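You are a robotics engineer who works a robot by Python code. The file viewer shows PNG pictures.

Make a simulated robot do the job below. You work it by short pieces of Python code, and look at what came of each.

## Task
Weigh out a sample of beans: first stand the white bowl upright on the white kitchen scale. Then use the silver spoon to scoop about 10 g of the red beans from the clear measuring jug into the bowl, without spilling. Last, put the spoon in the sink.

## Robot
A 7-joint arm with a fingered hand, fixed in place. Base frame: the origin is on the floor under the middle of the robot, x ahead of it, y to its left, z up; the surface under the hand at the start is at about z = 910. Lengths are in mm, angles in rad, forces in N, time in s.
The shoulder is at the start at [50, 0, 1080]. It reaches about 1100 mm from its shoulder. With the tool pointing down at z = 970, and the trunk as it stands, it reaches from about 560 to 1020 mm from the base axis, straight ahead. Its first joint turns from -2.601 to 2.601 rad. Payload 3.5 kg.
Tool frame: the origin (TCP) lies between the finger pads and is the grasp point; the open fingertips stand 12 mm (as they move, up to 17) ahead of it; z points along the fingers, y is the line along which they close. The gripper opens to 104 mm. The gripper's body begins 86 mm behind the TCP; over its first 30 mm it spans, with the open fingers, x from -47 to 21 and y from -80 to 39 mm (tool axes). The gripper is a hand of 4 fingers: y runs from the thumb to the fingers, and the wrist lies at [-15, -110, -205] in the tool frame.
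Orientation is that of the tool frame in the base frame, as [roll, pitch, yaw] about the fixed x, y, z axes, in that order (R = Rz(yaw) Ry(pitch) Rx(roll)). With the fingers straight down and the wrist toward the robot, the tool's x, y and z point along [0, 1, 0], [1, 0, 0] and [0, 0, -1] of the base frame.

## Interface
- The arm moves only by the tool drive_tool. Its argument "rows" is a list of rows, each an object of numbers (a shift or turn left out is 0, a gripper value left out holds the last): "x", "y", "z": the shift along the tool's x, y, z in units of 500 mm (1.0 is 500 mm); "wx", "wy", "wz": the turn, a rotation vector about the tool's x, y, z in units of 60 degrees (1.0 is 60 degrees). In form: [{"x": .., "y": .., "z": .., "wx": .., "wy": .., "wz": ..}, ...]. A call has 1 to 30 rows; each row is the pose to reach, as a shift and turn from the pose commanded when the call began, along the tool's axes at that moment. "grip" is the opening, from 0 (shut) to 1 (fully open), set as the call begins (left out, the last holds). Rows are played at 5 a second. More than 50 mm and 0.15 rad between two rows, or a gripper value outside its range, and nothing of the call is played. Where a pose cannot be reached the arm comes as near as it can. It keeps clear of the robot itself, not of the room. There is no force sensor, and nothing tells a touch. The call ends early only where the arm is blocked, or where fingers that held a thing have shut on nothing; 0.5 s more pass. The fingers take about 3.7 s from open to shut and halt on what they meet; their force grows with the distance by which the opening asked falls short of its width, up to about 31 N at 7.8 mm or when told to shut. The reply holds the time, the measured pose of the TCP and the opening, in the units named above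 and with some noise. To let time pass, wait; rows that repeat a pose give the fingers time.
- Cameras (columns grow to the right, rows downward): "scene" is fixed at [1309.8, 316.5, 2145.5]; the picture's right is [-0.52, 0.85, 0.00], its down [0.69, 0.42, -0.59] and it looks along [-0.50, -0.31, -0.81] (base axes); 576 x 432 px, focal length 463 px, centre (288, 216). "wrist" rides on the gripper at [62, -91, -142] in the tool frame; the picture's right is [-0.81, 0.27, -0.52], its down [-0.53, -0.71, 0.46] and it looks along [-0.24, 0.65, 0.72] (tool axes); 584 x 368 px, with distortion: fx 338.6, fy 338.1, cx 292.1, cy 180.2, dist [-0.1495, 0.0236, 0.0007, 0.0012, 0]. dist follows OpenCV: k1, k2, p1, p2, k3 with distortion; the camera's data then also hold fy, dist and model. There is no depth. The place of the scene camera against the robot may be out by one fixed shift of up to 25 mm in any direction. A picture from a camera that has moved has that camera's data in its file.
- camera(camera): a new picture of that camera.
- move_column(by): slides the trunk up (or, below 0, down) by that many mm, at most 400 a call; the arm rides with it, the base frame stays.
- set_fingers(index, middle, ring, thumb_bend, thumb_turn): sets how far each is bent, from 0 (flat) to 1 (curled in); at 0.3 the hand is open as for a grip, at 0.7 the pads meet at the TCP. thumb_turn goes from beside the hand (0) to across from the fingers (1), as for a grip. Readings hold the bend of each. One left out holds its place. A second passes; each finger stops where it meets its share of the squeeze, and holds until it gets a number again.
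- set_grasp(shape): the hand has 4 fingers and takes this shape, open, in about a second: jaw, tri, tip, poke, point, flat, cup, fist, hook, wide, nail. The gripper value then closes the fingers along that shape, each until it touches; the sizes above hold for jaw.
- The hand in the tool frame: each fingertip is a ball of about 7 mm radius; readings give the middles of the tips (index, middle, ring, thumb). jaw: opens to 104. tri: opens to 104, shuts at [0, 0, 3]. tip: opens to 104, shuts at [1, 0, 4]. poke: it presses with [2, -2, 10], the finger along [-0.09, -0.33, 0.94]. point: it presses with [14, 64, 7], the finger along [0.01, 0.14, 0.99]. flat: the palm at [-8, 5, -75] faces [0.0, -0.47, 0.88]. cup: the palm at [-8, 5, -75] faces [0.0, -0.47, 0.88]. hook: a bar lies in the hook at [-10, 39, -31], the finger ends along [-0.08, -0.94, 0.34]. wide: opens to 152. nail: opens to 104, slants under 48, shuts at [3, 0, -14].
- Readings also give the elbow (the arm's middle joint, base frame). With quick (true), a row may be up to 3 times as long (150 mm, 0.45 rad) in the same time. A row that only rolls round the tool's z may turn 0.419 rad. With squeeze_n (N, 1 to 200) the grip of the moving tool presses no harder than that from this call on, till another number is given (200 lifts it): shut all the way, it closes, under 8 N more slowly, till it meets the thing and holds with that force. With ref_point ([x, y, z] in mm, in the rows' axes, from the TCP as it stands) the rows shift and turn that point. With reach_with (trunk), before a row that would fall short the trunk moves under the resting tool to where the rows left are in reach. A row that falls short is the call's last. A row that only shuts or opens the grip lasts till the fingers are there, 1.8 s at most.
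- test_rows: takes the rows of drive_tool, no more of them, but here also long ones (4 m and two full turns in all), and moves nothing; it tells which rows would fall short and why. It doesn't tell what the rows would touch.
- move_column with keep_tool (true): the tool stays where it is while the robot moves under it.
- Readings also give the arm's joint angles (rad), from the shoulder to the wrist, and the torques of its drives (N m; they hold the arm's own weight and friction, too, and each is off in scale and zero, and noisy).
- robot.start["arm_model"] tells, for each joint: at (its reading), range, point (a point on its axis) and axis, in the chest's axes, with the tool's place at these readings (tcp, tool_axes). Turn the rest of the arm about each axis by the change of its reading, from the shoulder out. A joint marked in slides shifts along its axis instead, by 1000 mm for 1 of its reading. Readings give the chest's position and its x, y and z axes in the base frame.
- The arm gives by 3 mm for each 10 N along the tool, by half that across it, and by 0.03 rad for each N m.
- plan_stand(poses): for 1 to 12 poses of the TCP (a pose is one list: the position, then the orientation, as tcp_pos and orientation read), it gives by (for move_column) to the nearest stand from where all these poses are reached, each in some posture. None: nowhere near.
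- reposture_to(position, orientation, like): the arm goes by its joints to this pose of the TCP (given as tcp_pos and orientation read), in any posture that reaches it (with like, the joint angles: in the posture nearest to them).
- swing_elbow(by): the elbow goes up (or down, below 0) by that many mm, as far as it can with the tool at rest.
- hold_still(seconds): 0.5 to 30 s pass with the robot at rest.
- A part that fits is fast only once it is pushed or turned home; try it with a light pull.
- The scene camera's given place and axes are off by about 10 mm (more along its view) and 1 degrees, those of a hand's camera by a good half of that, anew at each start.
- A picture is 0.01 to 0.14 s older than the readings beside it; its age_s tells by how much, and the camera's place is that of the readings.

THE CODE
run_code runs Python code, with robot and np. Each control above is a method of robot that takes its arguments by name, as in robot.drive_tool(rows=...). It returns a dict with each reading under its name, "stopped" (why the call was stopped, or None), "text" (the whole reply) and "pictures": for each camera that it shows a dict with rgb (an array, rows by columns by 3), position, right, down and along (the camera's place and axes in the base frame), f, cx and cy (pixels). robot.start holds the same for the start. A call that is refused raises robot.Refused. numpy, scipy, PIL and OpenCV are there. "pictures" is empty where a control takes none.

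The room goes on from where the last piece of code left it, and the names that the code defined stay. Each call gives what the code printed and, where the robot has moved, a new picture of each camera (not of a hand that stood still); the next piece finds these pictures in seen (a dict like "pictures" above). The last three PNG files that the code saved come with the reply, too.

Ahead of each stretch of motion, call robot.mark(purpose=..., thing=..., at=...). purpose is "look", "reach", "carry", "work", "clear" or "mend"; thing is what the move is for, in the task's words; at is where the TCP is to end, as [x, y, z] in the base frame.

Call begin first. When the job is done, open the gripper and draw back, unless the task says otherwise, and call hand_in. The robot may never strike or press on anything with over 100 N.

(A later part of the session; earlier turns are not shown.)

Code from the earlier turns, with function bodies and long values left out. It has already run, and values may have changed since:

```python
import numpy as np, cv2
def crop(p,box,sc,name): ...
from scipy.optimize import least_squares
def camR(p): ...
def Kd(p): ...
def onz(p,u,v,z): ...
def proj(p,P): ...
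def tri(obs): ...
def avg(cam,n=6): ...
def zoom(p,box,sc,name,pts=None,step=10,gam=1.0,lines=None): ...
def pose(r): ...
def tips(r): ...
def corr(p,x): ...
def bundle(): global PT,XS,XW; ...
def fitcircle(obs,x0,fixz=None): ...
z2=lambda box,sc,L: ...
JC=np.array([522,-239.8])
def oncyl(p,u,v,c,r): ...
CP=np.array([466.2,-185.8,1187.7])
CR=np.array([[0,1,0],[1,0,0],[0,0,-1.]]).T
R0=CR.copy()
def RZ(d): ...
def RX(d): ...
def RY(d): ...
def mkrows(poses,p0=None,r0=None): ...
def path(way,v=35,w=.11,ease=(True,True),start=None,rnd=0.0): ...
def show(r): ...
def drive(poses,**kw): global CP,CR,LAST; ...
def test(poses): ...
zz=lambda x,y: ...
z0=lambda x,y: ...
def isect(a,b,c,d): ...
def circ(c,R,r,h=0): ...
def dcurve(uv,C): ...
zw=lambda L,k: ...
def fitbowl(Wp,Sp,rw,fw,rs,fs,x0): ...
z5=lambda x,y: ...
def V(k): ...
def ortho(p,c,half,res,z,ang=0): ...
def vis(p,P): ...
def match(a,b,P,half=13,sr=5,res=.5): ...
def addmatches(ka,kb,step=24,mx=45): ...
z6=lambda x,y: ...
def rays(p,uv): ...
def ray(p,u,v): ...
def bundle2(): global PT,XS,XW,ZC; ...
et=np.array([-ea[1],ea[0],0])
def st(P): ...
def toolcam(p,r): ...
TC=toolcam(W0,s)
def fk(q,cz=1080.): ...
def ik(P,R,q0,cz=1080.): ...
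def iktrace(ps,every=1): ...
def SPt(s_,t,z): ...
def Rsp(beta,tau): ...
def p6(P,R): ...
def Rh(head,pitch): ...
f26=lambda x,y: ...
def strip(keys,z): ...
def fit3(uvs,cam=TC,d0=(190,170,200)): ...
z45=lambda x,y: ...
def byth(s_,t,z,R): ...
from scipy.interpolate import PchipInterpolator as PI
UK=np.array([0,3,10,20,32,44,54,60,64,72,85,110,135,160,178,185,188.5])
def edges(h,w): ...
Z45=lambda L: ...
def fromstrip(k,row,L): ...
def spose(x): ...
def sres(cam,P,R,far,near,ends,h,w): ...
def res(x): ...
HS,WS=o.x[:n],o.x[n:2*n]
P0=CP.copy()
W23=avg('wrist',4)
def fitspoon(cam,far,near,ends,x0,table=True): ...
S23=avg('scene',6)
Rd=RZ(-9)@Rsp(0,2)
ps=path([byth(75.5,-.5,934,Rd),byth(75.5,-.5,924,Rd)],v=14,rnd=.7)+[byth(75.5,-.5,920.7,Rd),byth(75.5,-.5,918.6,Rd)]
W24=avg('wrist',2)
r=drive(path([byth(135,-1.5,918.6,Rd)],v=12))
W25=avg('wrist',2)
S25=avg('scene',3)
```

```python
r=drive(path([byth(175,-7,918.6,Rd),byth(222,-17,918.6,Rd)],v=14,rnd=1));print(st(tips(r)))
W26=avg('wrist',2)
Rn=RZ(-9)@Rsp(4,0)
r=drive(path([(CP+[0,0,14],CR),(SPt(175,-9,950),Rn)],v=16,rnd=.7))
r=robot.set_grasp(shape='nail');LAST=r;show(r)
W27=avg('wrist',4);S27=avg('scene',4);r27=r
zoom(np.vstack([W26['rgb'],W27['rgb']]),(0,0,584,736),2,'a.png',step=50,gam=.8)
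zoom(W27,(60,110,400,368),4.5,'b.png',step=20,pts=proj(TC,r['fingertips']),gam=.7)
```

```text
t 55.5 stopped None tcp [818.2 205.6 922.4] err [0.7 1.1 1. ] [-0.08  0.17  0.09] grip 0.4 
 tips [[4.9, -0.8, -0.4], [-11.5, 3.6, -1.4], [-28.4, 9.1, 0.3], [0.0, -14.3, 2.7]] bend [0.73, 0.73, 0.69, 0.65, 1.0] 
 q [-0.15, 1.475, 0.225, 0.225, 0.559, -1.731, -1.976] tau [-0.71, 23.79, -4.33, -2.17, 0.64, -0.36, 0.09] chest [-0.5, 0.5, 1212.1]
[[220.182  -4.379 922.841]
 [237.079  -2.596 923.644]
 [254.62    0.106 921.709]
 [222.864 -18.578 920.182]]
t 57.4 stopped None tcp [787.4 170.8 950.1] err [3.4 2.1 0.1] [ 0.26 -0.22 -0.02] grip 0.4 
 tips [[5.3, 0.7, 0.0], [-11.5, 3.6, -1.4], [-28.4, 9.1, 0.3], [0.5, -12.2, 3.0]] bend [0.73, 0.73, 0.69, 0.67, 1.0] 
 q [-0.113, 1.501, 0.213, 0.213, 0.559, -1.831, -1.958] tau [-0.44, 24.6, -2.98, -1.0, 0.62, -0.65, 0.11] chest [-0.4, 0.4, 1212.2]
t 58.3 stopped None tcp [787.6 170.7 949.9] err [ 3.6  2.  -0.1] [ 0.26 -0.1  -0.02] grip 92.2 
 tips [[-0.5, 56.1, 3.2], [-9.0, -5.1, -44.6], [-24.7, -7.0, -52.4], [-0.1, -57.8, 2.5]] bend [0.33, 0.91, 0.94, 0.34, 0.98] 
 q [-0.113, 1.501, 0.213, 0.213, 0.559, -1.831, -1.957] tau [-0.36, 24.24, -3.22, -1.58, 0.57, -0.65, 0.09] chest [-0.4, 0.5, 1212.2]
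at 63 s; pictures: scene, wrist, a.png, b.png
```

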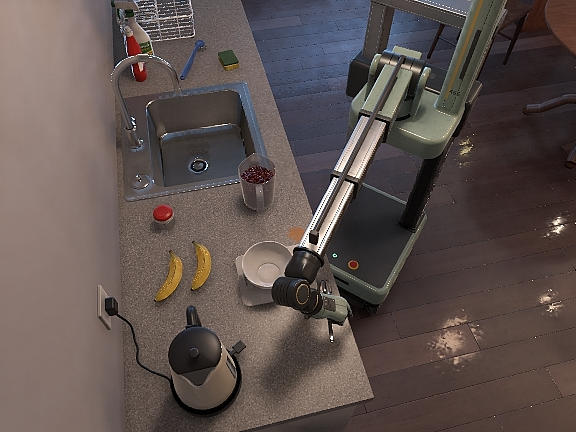

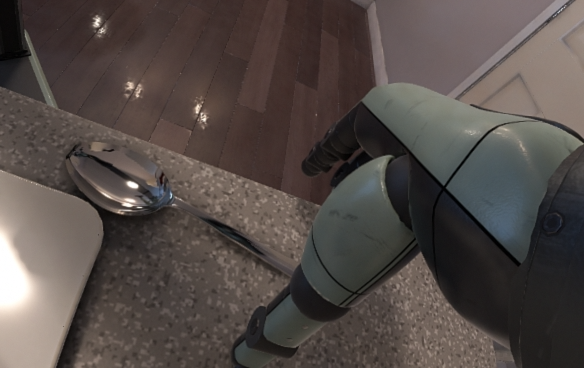

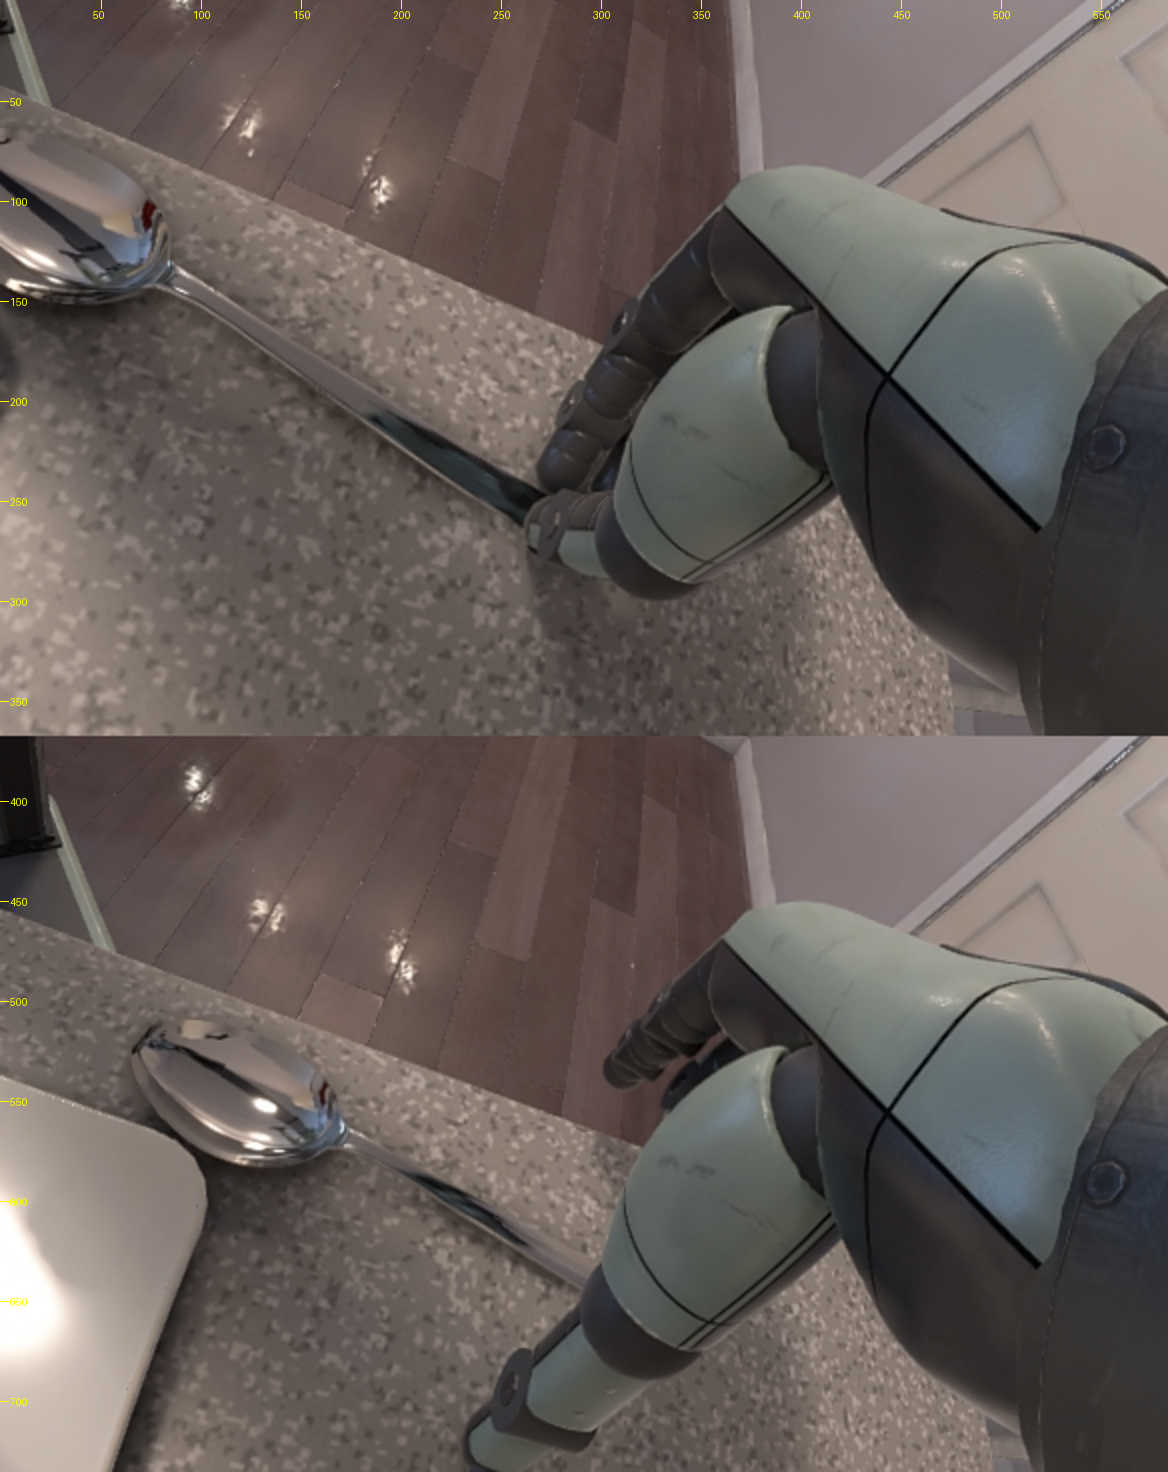

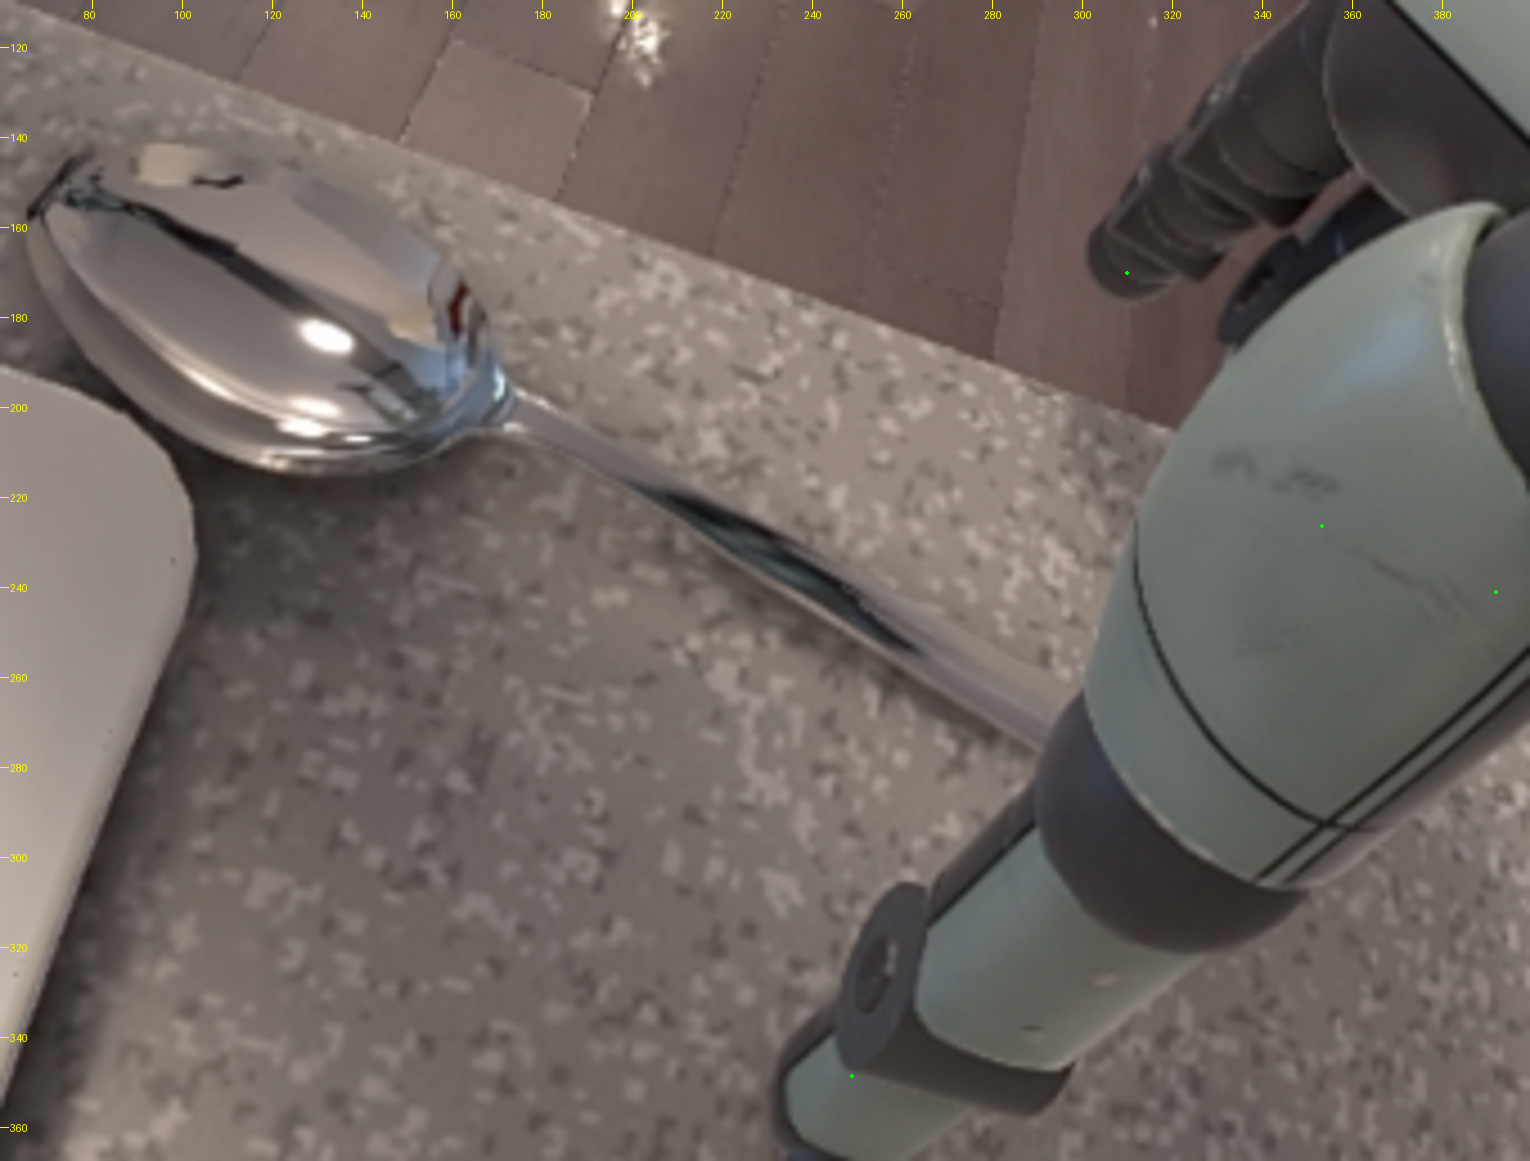

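```python
x27=fitspoon(corr(W27,XW),Z45([(80,155),(170,143),(290,168),(380,210),(450,265),(490,325),(512,385),(600,435),(700,493),(800,548),(950,628),(1070,690)]),Z45([(28,212),(35,270),(85,355),(160,420),(250,465),(340,476),(420,458),(480,433),(600,478),(700,545),(800,610),(900,673),(1020,742)]),None,[50,10,910.5,-9,0,0])
r=drive([(CP,CR)]*2,grip=.2,squeeze_n=200)
W28=avg('wrist',3);r28=r
zoom(W28,(60,110,400,368),4.5,'b.png',step=20,pts=proj(TC,r['fingertips']),gam=.7)
zoom(avg('scene',3),(280,270,370,360),11,'a.png',gam=.7)
```

```text
[ 51.7   7.7 910.8  -6.8  -0.   -3.1] 6.172974146929472
[[51.7, 7.0, 923.8], [83.4, 3.3, 922.1], [115.2, -0.8, 927.3], [160.9, -6.0, 921.5], [185.7, -8.7, 917.7], [238.4, -14.9, 914.4]]
t 66.9 stopped None tcp [787.6 170.8 949.8] err [ 3.6  2.1 -0.2] [ 0.26 -0.1  -0.02] grip 22.2 
 tips [[3.2, 17.6, -14.0], [-8.6, -4.2, -47.5], [-25.1, -6.4, -55.1], [3.1, -19.2, -14.8]] bend [0.72, 0.93, 0.95, 0.5, 1.0] 
 q [-0.113, 1.501, 0.213, 0.213, 0.559, -1.831, -1.957] tau [-1.01, 24.91, -3.57, -1.05, 0.68, -0.6, 0.1] chest [-0.4, 0.5, 1212.2]
at 67 s; pictures: scene, wrist, b.png, a.png
```

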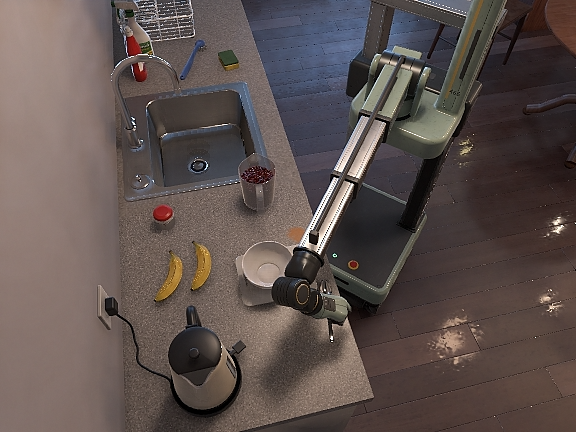

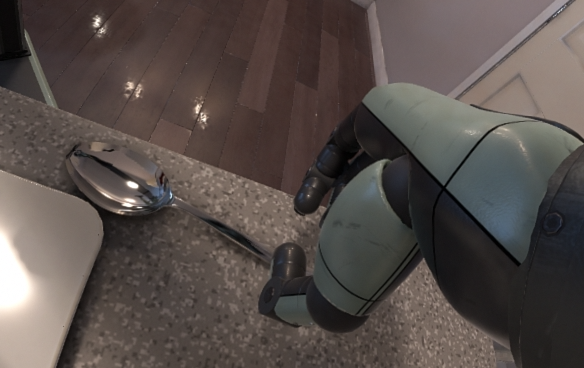

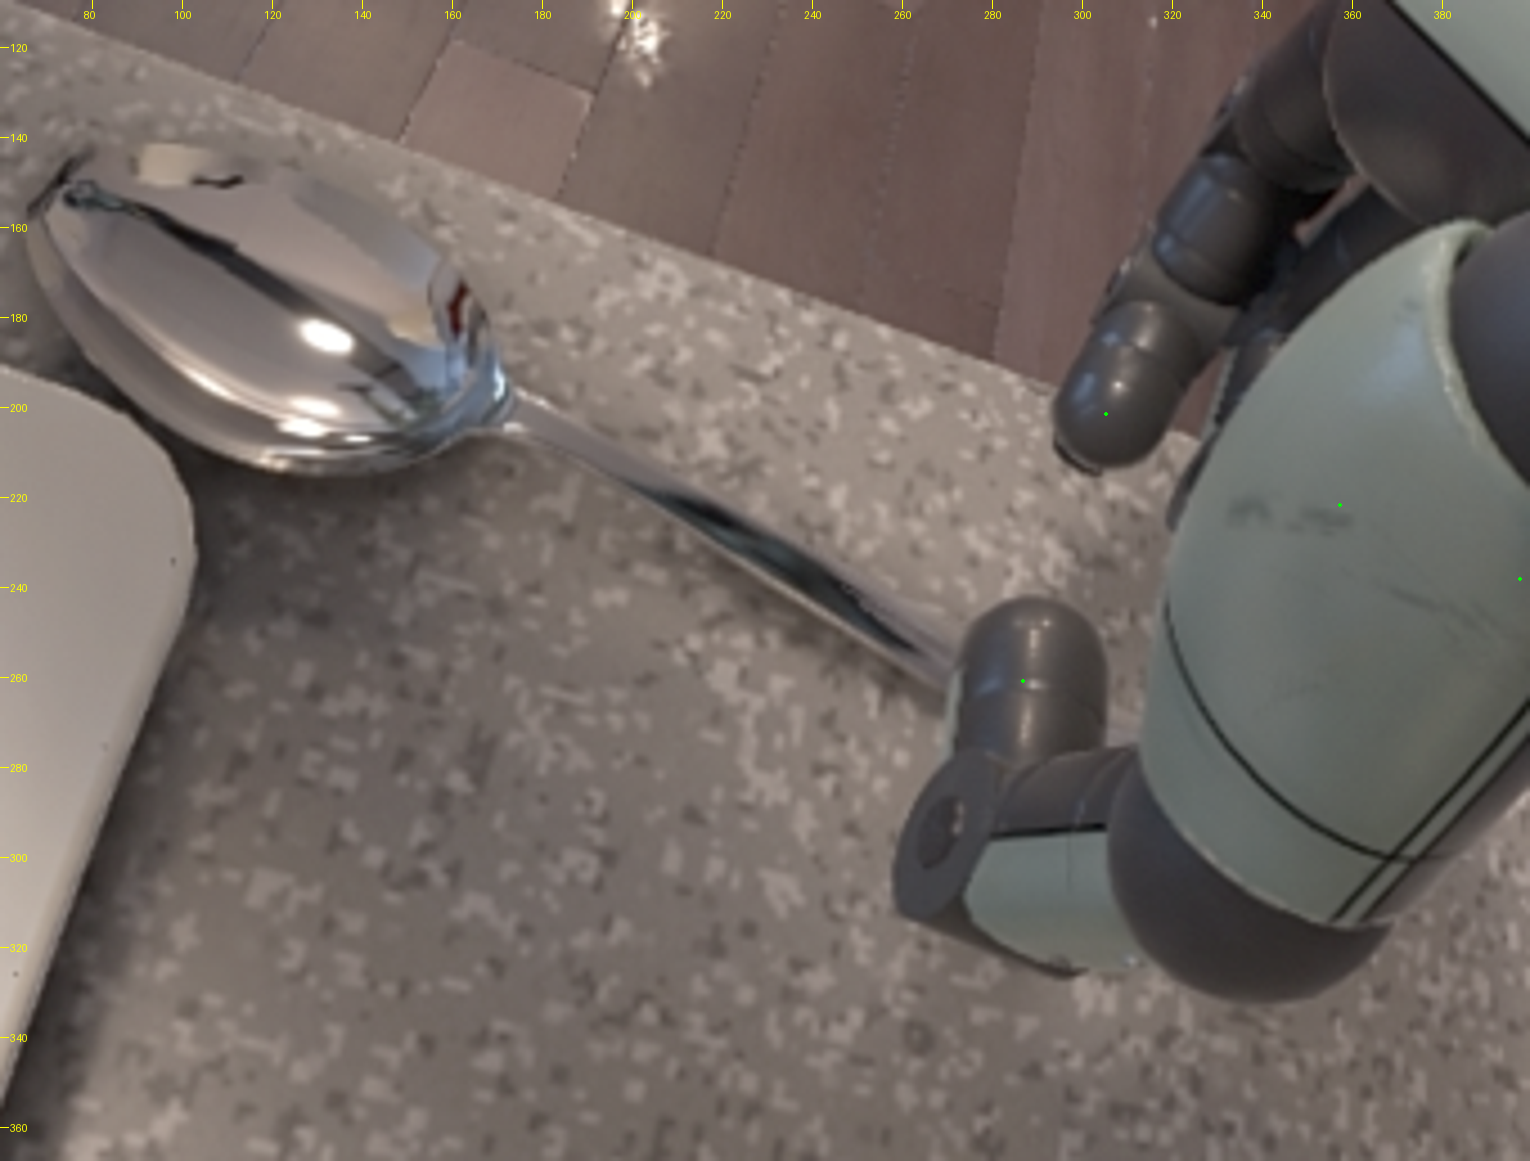

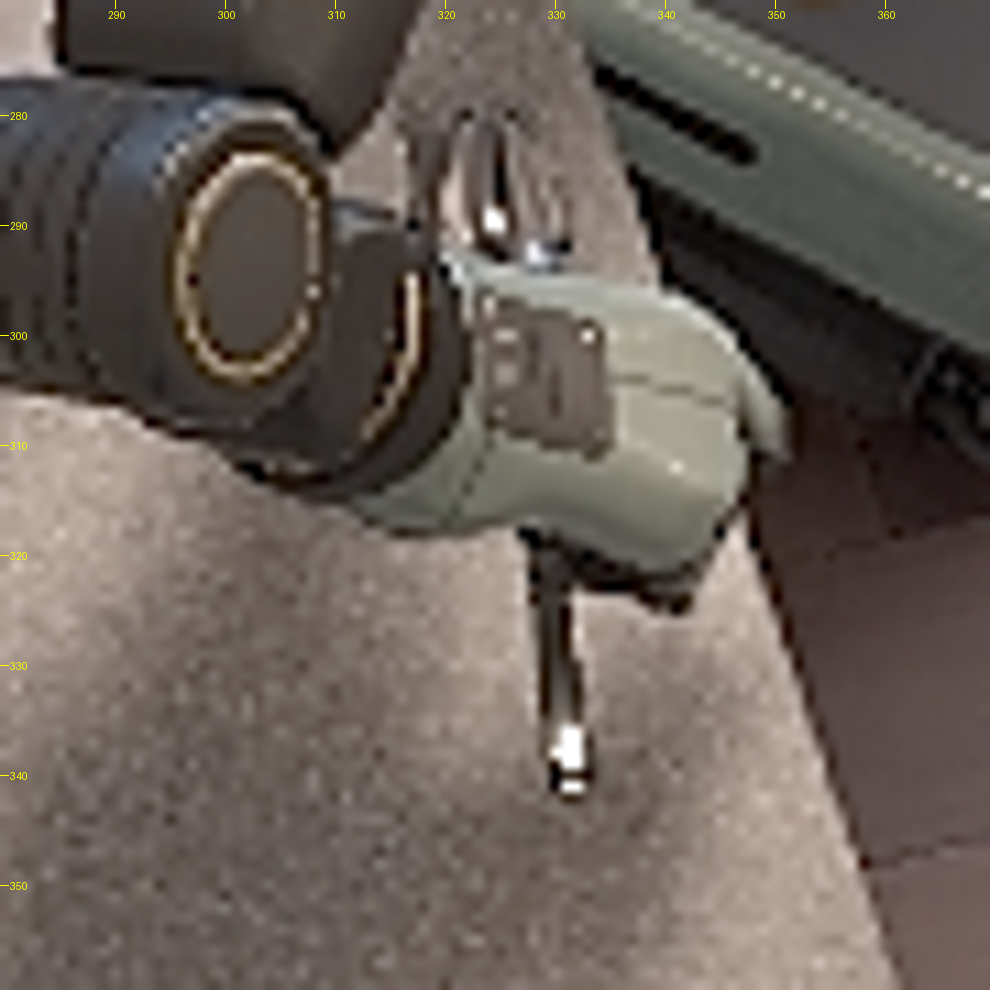

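```python
def Rf(H,pitch,tau=90): return RZ(H-90)@R0@RY(-pitch)@RX(tau)
def follow(way,q=None,cz=1212,start=None):
    q=np.array(LAST['joint angles']) if q is None else q
    Q=[]
    for P,R in path(way,v=60,w=.2,ease=(False,False),start=start):
        q=ik(P,R,q,cz);Q.append(q)
    return np.array(Q)
for H in (245,255,267,280):
    g=(SPt(230,68,903),Rf(H,-13));Q=follow([g]);print('pick',H,Q[-1])
g=(SPt(230,68,903),Rf(260,-13));qg=follow([g])[-1]
def bytip(tip,R): return (np.array(tip)-146*R[:,0],R)
for H in (170,190,210,230,250,270):
    h=np.array([np.cos(np.radians(H)),np.sin(np.radians(H)),0])
    a=bytip(np.r_[756,-45,1025]+30*h,Rf(H,-8));b=bytip(np.r_[756,-45,970]+5*h,Rf(H,45))
    c=bytip(np.r_[JC,1085]+40*h,Rf(H,-8));d=bytip(np.r_[JC,1005]+45*h,Rf(H,22));e=bytip(np.r_[JC,1000]-15*h,Rf(H,55))
    q=qg;st_=g
    for n_,w_ in zip(('bowl','dump','jug','exit','dig'),(a,b,c,d,e)):
        q=follow([w_],q,start=st_)[-1];st_=w_;print(H,n_,q)
```

```text
pick 245 [-0.607  1.276  0.153  0.153 -1.009 -1.112 -1.809]
pick 255 [-0.584  1.262  0.137  0.137 -1.015 -0.944 -1.912]
pick 267 [-0.541  1.245  0.12   0.12  -0.989 -0.733 -2.067]
pick 280 [-0.477  1.231  0.107  0.107 -0.868 -0.502 -2.331]
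170 bowl [-0.148  1.459  0.25   0.25  -0.86  -1.838 -1.39 ]
170 dump [-0.194  1.507  0.194  0.194 -1.136 -1.434 -0.667]
170 jug [ 0.095  1.508  0.122  0.122 -0.918 -1.68  -1.584]
170 exit [ 0.085  1.493  0.087  0.087 -0.982 -1.373 -1.141]
170 dig [ 0.077  1.538  0.063  0.063 -1.196 -1.133 -0.644]
190 bowl [-0.221  1.451  0.219  0.219 -0.919 -1.619 -1.558]
190 dump [-0.228  1.501  0.16   0.16  -1.12  -1.147 -0.801]
190 jug [ 0.025  1.5    0.085  0.085 -0.936 -1.452 -1.744]
190 exit [ 0.053  1.482  0.05   0.05  -0.95  -1.106 -1.321]
190 dig [ 0.076  1.533  0.027  0.027 -1.115 -0.811 -0.807]
210 bowl [-0.275  1.439  0.182  0.182 -0.944 -1.376 -1.724]
210 dump [-0.231  1.493  0.124  0.124 -1.043 -0.838 -0.986]
210 jug [-0.011  1.488  0.044  0.044 -0.915 -1.195 -1.927]
210 exit [ 0.072  1.466  0.014  0.014 -0.831 -0.81  -1.587]
210 dig [ 0.139  1.527 -0.006 -0.006 -0.819 -0.464 -1.19 ]
230 bowl [-0.299  1.423  0.139  0.139 -0.929 -1.107 -1.91 ]
230 dump [-0.192  1.484  0.091  0.091 -0.788 -0.521 -1.35 ]
230 jug [ 0.011  1.47   0.002  0.002 -0.817 -0.9   -2.188]
230 exit [ 0.166  1.447 -0.019 -0.019 -0.434 -0.525 -2.146]
230 dig [ 0.283  1.52  -0.03  -0.03   0.411 -0.33  -2.52 ]
250 bowl [-0.279  1.401  0.097  0.097 -0.836 -0.81  -2.172]
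250 dump [-0.103  1.475  0.064  0.064  0.1   -0.345 -2.355]
250 jug [ 0.131  1.448 -0.035 -0.035 -0.473 -0.593 -2.718]
250 exit [ 0.352  1.432 -0.038 -0.038  0.476 -0.52  -3.252]
250 dig [ 0.494  1.518 -0.038 -0.038  1.102 -0.743 -3.33 ]
270 bowl [-0.197  1.377  0.06   0.06  -0.5   -0.52  -2.69 ]
270 dump [ 0.028  1.471  0.052  0.052  0.915 -0.6   -3.303]
270 jug [ 0.375  1.43  -0.055 -0.055  0.419 -0.555 -3.841]
270 exit [ 0.585  1.432 -0.039 -0.039  0.922 -0.91  -3.929]
270 dig [ 0.696  1.521 -0.026 -0.026  1.216 -1.252 -3.586]
at 67 s; pictures: none, as the robot has not moved
```

```python
robot.mark(purpose='mend',thing='silver spoon',at=[float(v) for v in SPt(132,-26,922.3)])
r=robot.set_grasp(shape='jaw');LAST=r
P,R=spose(x27);c=st(P+R@[26.5,0,10]);print(c)
Rb=RZ(-6.8)@Rsp(0,1)
ps=path([(SPt(c[0]-2.5,c[1],944),Rb)],v=6.5);print(len(ps))
r=drive(ps,grip=0.0,squeeze_n=10)
W29=avg('wrist',2);print(st(tips(r)))
zoom(W29,(120,110,460,368),4,'b.png',step=20,pts=proj(TC,r['fingertips']),gam=.7)
```

```text
[ 77.983   4.031 920.76 ]
18
t 72.1 stopped None tcp [703.  111.8 943.1] err [ 1.8 -0.1 -0.9] [ 0.07  0.17 -0.06] grip 0.0 
 tips [[5.5, 3.4, 4.3], [-11.6, 2.1, 3.6], [-27.3, 3.8, -0.3], [-0.4, -6.1, 3.8]] bend [0.7, 0.71, 0.71, 0.7, 1.0] 
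 q [-0.047, 1.487, 0.164, 0.164, 0.536, -1.822, -2.089] tau [-0.1, 22.07, -3.74, -2.26, 0.65, -0.73, 0.01] chest [-0.5, 0.4, 1212.2]
[[ 71.671   6.685 938.754]
 [ 88.503   3.398 939.427]
 [104.314   3.313 943.247]
 [ 76.418  -3.432 939.413]]
at 72 s; pictures: scene, wrist, b.png
```

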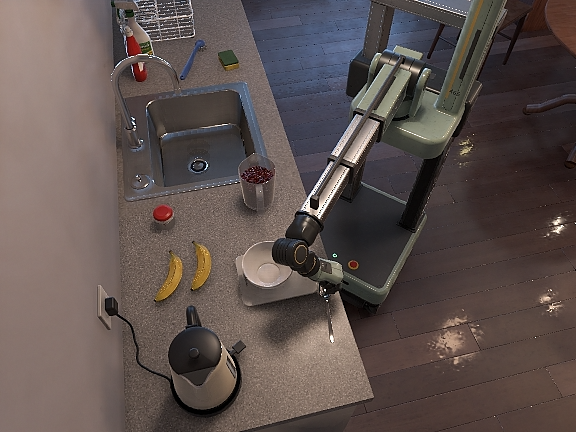

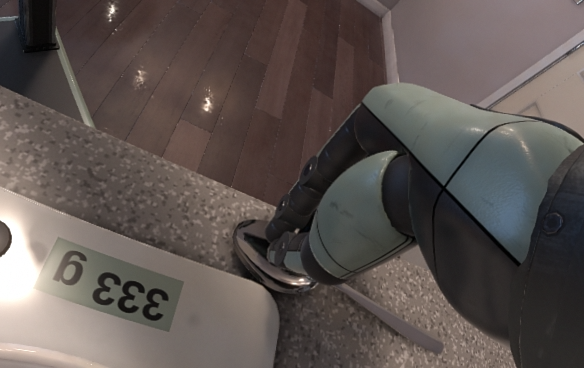

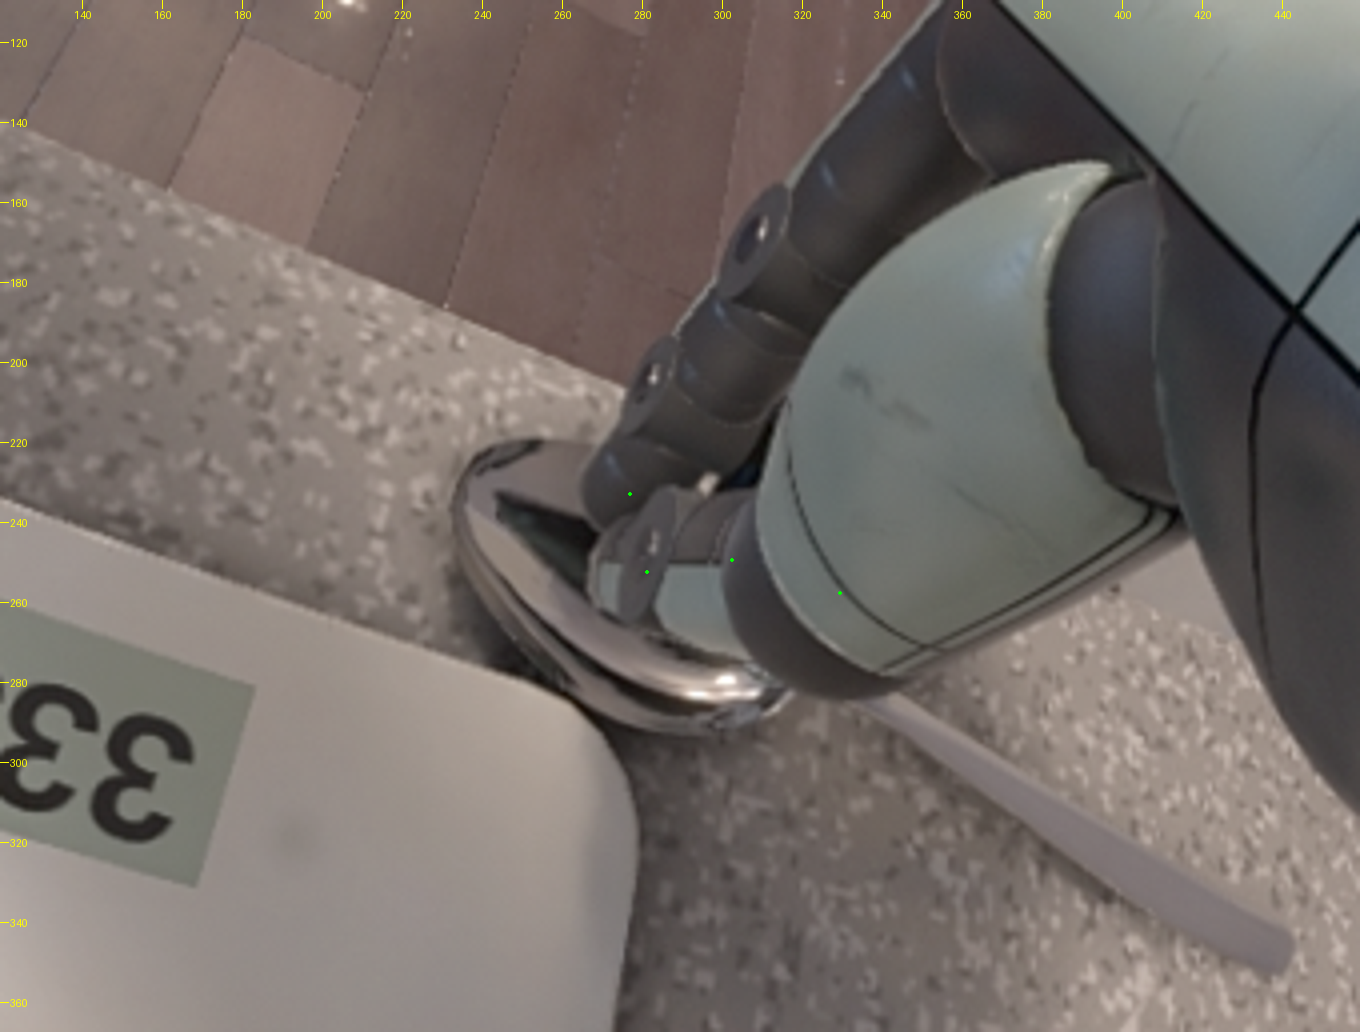

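```python
TH=np.array([0,3.,4.])
def Rk(d): return RZ(d)@Rsp(0,18)
down=[byth(75.8,3.8,z,Rk(-6.8)@RX(-a)) for z,a in ((936,12),(930,5),(924,0),(920.5,0),(918.3,0))]
w1=[byth(102,-1,918.3,Rk(-4)),byth(122,-16,918.3,Rk(8)),byth(129,-26,918.3,Rk(20))]
p1=path(w1,v=12,w=.08,rnd=1,start=down[-1])
p2=path([byth(132,-24,918.3,Rk(50))],w=.08,start=p1[-1])
iktrace(down+p1+p2,3);t=test(down+p1+p2)
r=drive(down+p1)
W30=avg('wrist',3);S30=avg('scene',4);print(st(tips(r)))
zoom(W30,(120,110,500,368),4,'b.png',step=20,pts=proj(TC,r['fingertips']),gam=.7)
zoom(S30,(270,260,390,380),8,'a.png',gam=.7)
```

```text
0 [703. 110. 940.] [-0.065  1.492  0.16   0.16   0.465 -1.772 -2.09 ] [ 766.   46. 1156.]
3 [703. 111. 925.] [-0.123  1.488  0.148  0.148  0.292 -1.644 -2.062] [ 739.   85. 1155.]
6 [713. 117. 923.] [-0.132  1.486  0.154  0.154  0.29  -1.647 -2.076] [ 750.   93. 1152.]
9 [740. 126. 923.] [-0.146  1.49   0.17   0.17   0.267 -1.687 -2.202] [ 780.  107. 1152.]
12 [758. 126. 923.] [-0.153  1.492  0.181  0.181  0.221 -1.739 -2.406] [ 801.  116. 1152.]
15 [763. 125. 923.] [-0.157  1.493  0.184  0.184  0.193 -1.762 -2.512] [ 806.  120. 1152.]
18 [763. 126. 923.] [-0.17   1.493  0.185  0.185  0.141 -1.793 -2.697] [ 807.  130. 1152.]
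21 [763. 128. 923.] [-0.185  1.493  0.185  0.185  0.078 -1.815 -2.901] [ 806.  141. 1152.]
23 [764. 129. 923.] [-0.19   1.493  0.185  0.185  0.052 -1.82  -2.98 ] [ 805.  145. 1152.]
every row is in reach
fingertips at the last pose, as now bent (base frame): [[763.0, 124.0, 919.0], [763.0, 141.0, 920.0], [760.0, 157.0, 922.0], [771.0, 130.0, 923.0]]
t 75.6 stopped None tcp [762.3 124.6 929. ] err [-0.2  0.1  6. ] [ 0.25 -0.17  0.04] grip 0.0 
 tips [[5.2, 1.1, 3.6], [-11.5, 0.7, 3.6], [-26.7, 1.9, -1.2], [-2.5, -6.3, 1.1]] bend [0.71, 0.72, 0.72, 0.71, 1.0] 
 q [-0.155, 1.499, 0.183, 0.183, 0.199, -1.759, -2.485] tau [-0.38, 16.27, -1.19, 1.08, -0.11, 0.23, -0.08] chest [-1.4, 0.7, 1211.1]
[[124.595 -29.188 925.221]
 [140.416 -23.83  925.396]
 [153.782 -16.149 929.625]
 [133.954 -32.425 929.936]]
at 76 s; pictures: scene, wrist, b.png, a.png
```

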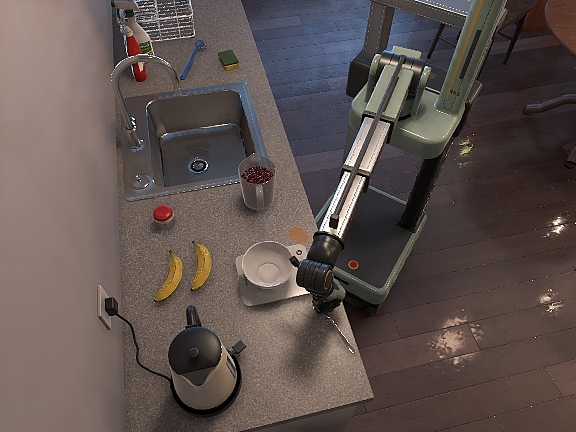

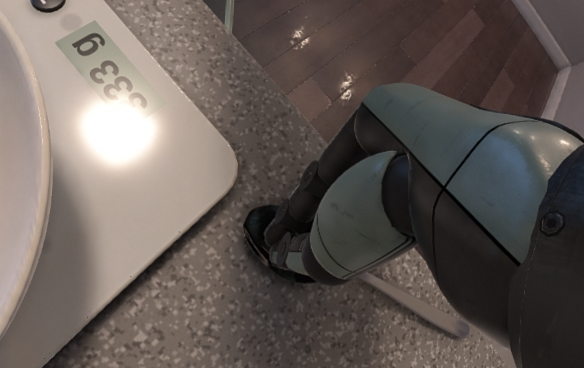

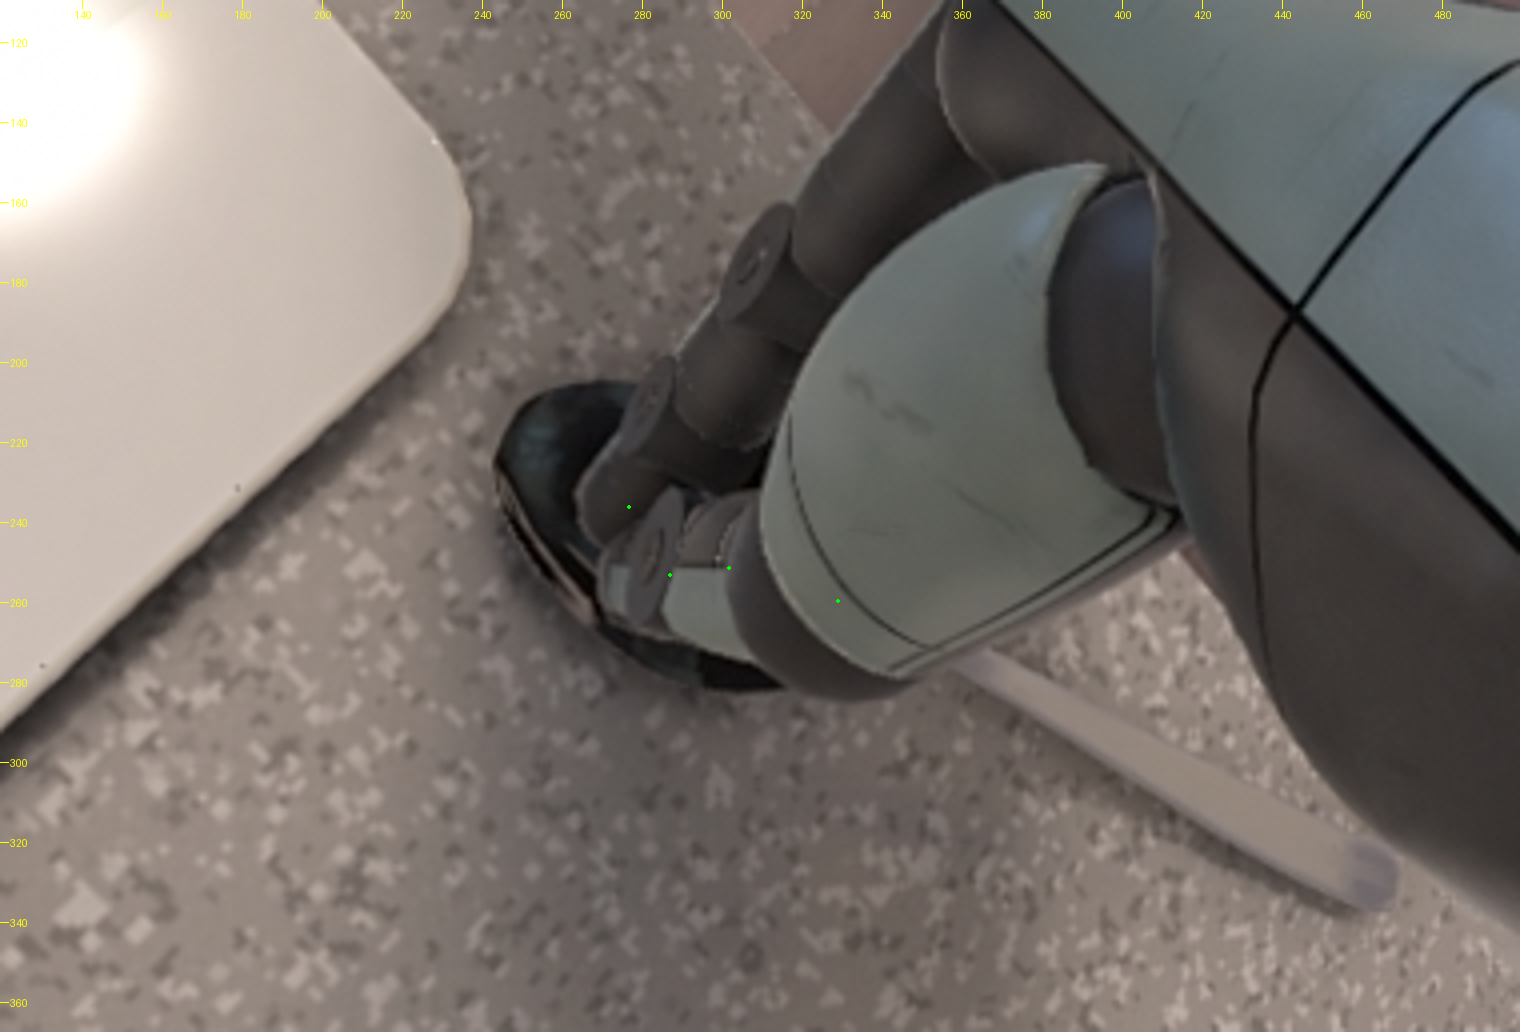

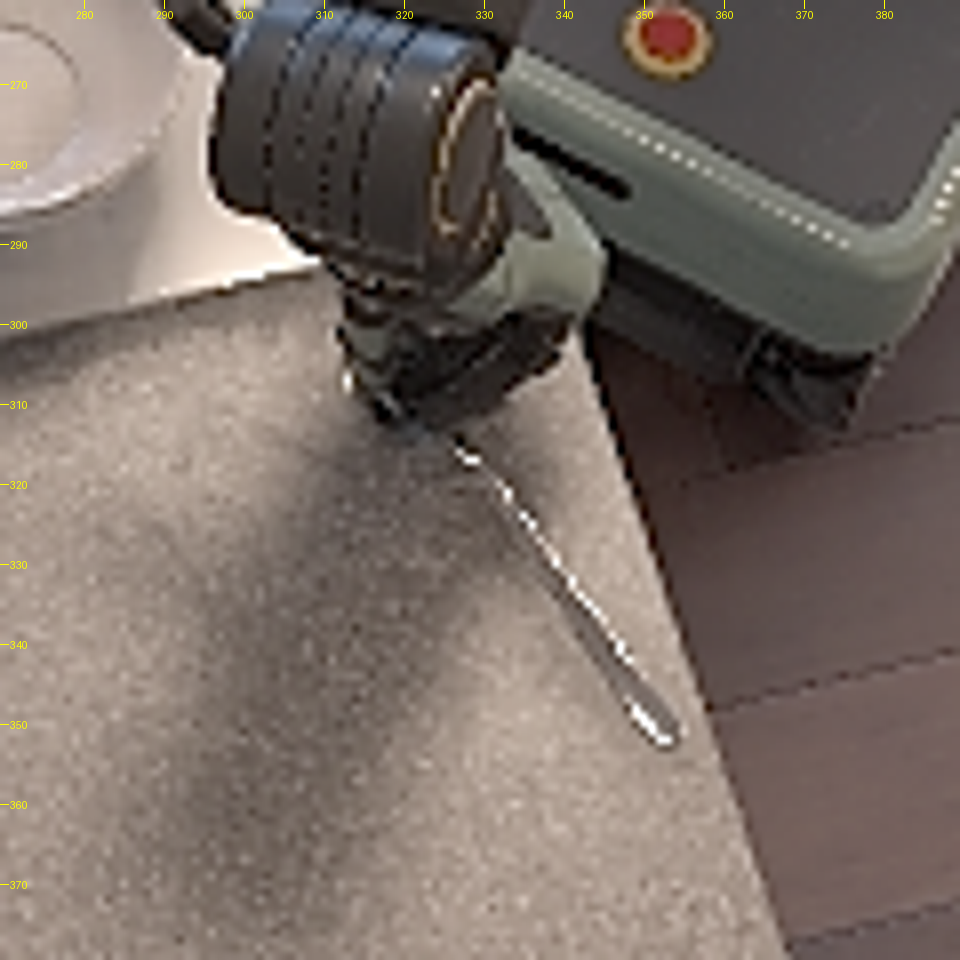

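```python
Wc=corr(W30,XW);z4=lambda L:z2((120,110),4,L)
e=st(onz(Wc,*z4([(1395,892)])[0],914));tp=st(onz(Wc,*z4([(510,425)])[0],923.5));print(e,tp,st(onz(V('S0'),353.3,352.3,914)),np.linalg.norm(e-tp))
d=(e-tp)[:2];ang=np.degrees(np.arctan2(d[1],d[0]));c=st(CP+CR@TH);print(ang,c,(c-tp)[:2]@d/np.linalg.norm(d),np.cross(d/np.linalg.norm(d),(c-tp)[:2]))
print('edge',[st(onz(Wc,*a,910.5)) for a in z4([(830,135),(735,28)])])
```

```text
[282.625  38.358 914.   ] [104.635 -36.3   923.5  ] [275.538  38.015 914.   ] 193.2480391033389
22.755596331798138 [129.  -26.  918.3] 26.45302371260188 0.07387009434294356
edge [array([104.679,  41.232, 910.5  ]), array([ 81.165,  39.39 , 910.5  ])]
at 76 s; pictures: none, as the robot has not moved
```

```python
r=drive(path([byth(129,-26,921.3,Rk(23)),byth(131,-24.5,921.5,Rk(47))],v=4,w=.07,rnd=.5))
W31=avg('wrist',2)
r=drive(path([(CP+[0,0,14],CR)],v=3))
W32=avg('wrist',4);S32=avg('scene',6);print(st(tips(r)))
zoom(np.vstack([W31['rgb'][150:],W32['rgb'][150:]]),(160,0,520,436),3.5,'b.png',step=20,gam=.7)
zoom(S32,(270,250,400,370),8,'a.png',gam=.7)
```

```text
t 77.8 stopped None tcp [763.9 128.1 927.6] err [0.7 0.4 1.4] [ 0.31 -0.13 -0.02] grip 0.0 
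 tips [[5.6, 1.2, 4.2], [-11.5, 0.7, 3.6], [-26.7, 1.9, -1.2], [-0.9, -4.8, 2.0]] bend [0.7, 0.72, 0.71, 0.71, 1.0] 
 q [-0.185, 1.499, 0.185, 0.185, 0.068, -1.82, -2.93] tau [-1.49, 18.97, -4.0, -1.5, 0.23, -0.51, 0.04] chest [-0.3, 1.0, 1211.8]
t 79.5 stopped None tcp [764.2 128.5 940.9] err [1.  0.8 0.7] [ 0.02 -0.13 -0.02] grip 0.0 
 tips [[6.1, 3.2, 4.4], [-10.7, 1.8, 4.2], [-27.1, 4.3, 0.4], [-0.9, -4.8, 2.0]] bend [0.7, 0.71, 0.71, 0.71, 1.0] 
 q [-0.185, 1.517, 0.185, 0.185, 0.07, -1.84, -2.93] tau [-0.79, 23.23, -2.66, -1.1, 0.05, -0.71, 0.02] chest [0.2, 1.1, 1211.8]
[[128.081 -29.013 935.714]
 [140.455 -17.581 936.371]
 [149.023  -3.159 939.243]
 [137.869 -28.572 940.485]]
at 79 s; pictures: scene, wrist, b.png, a.png
```

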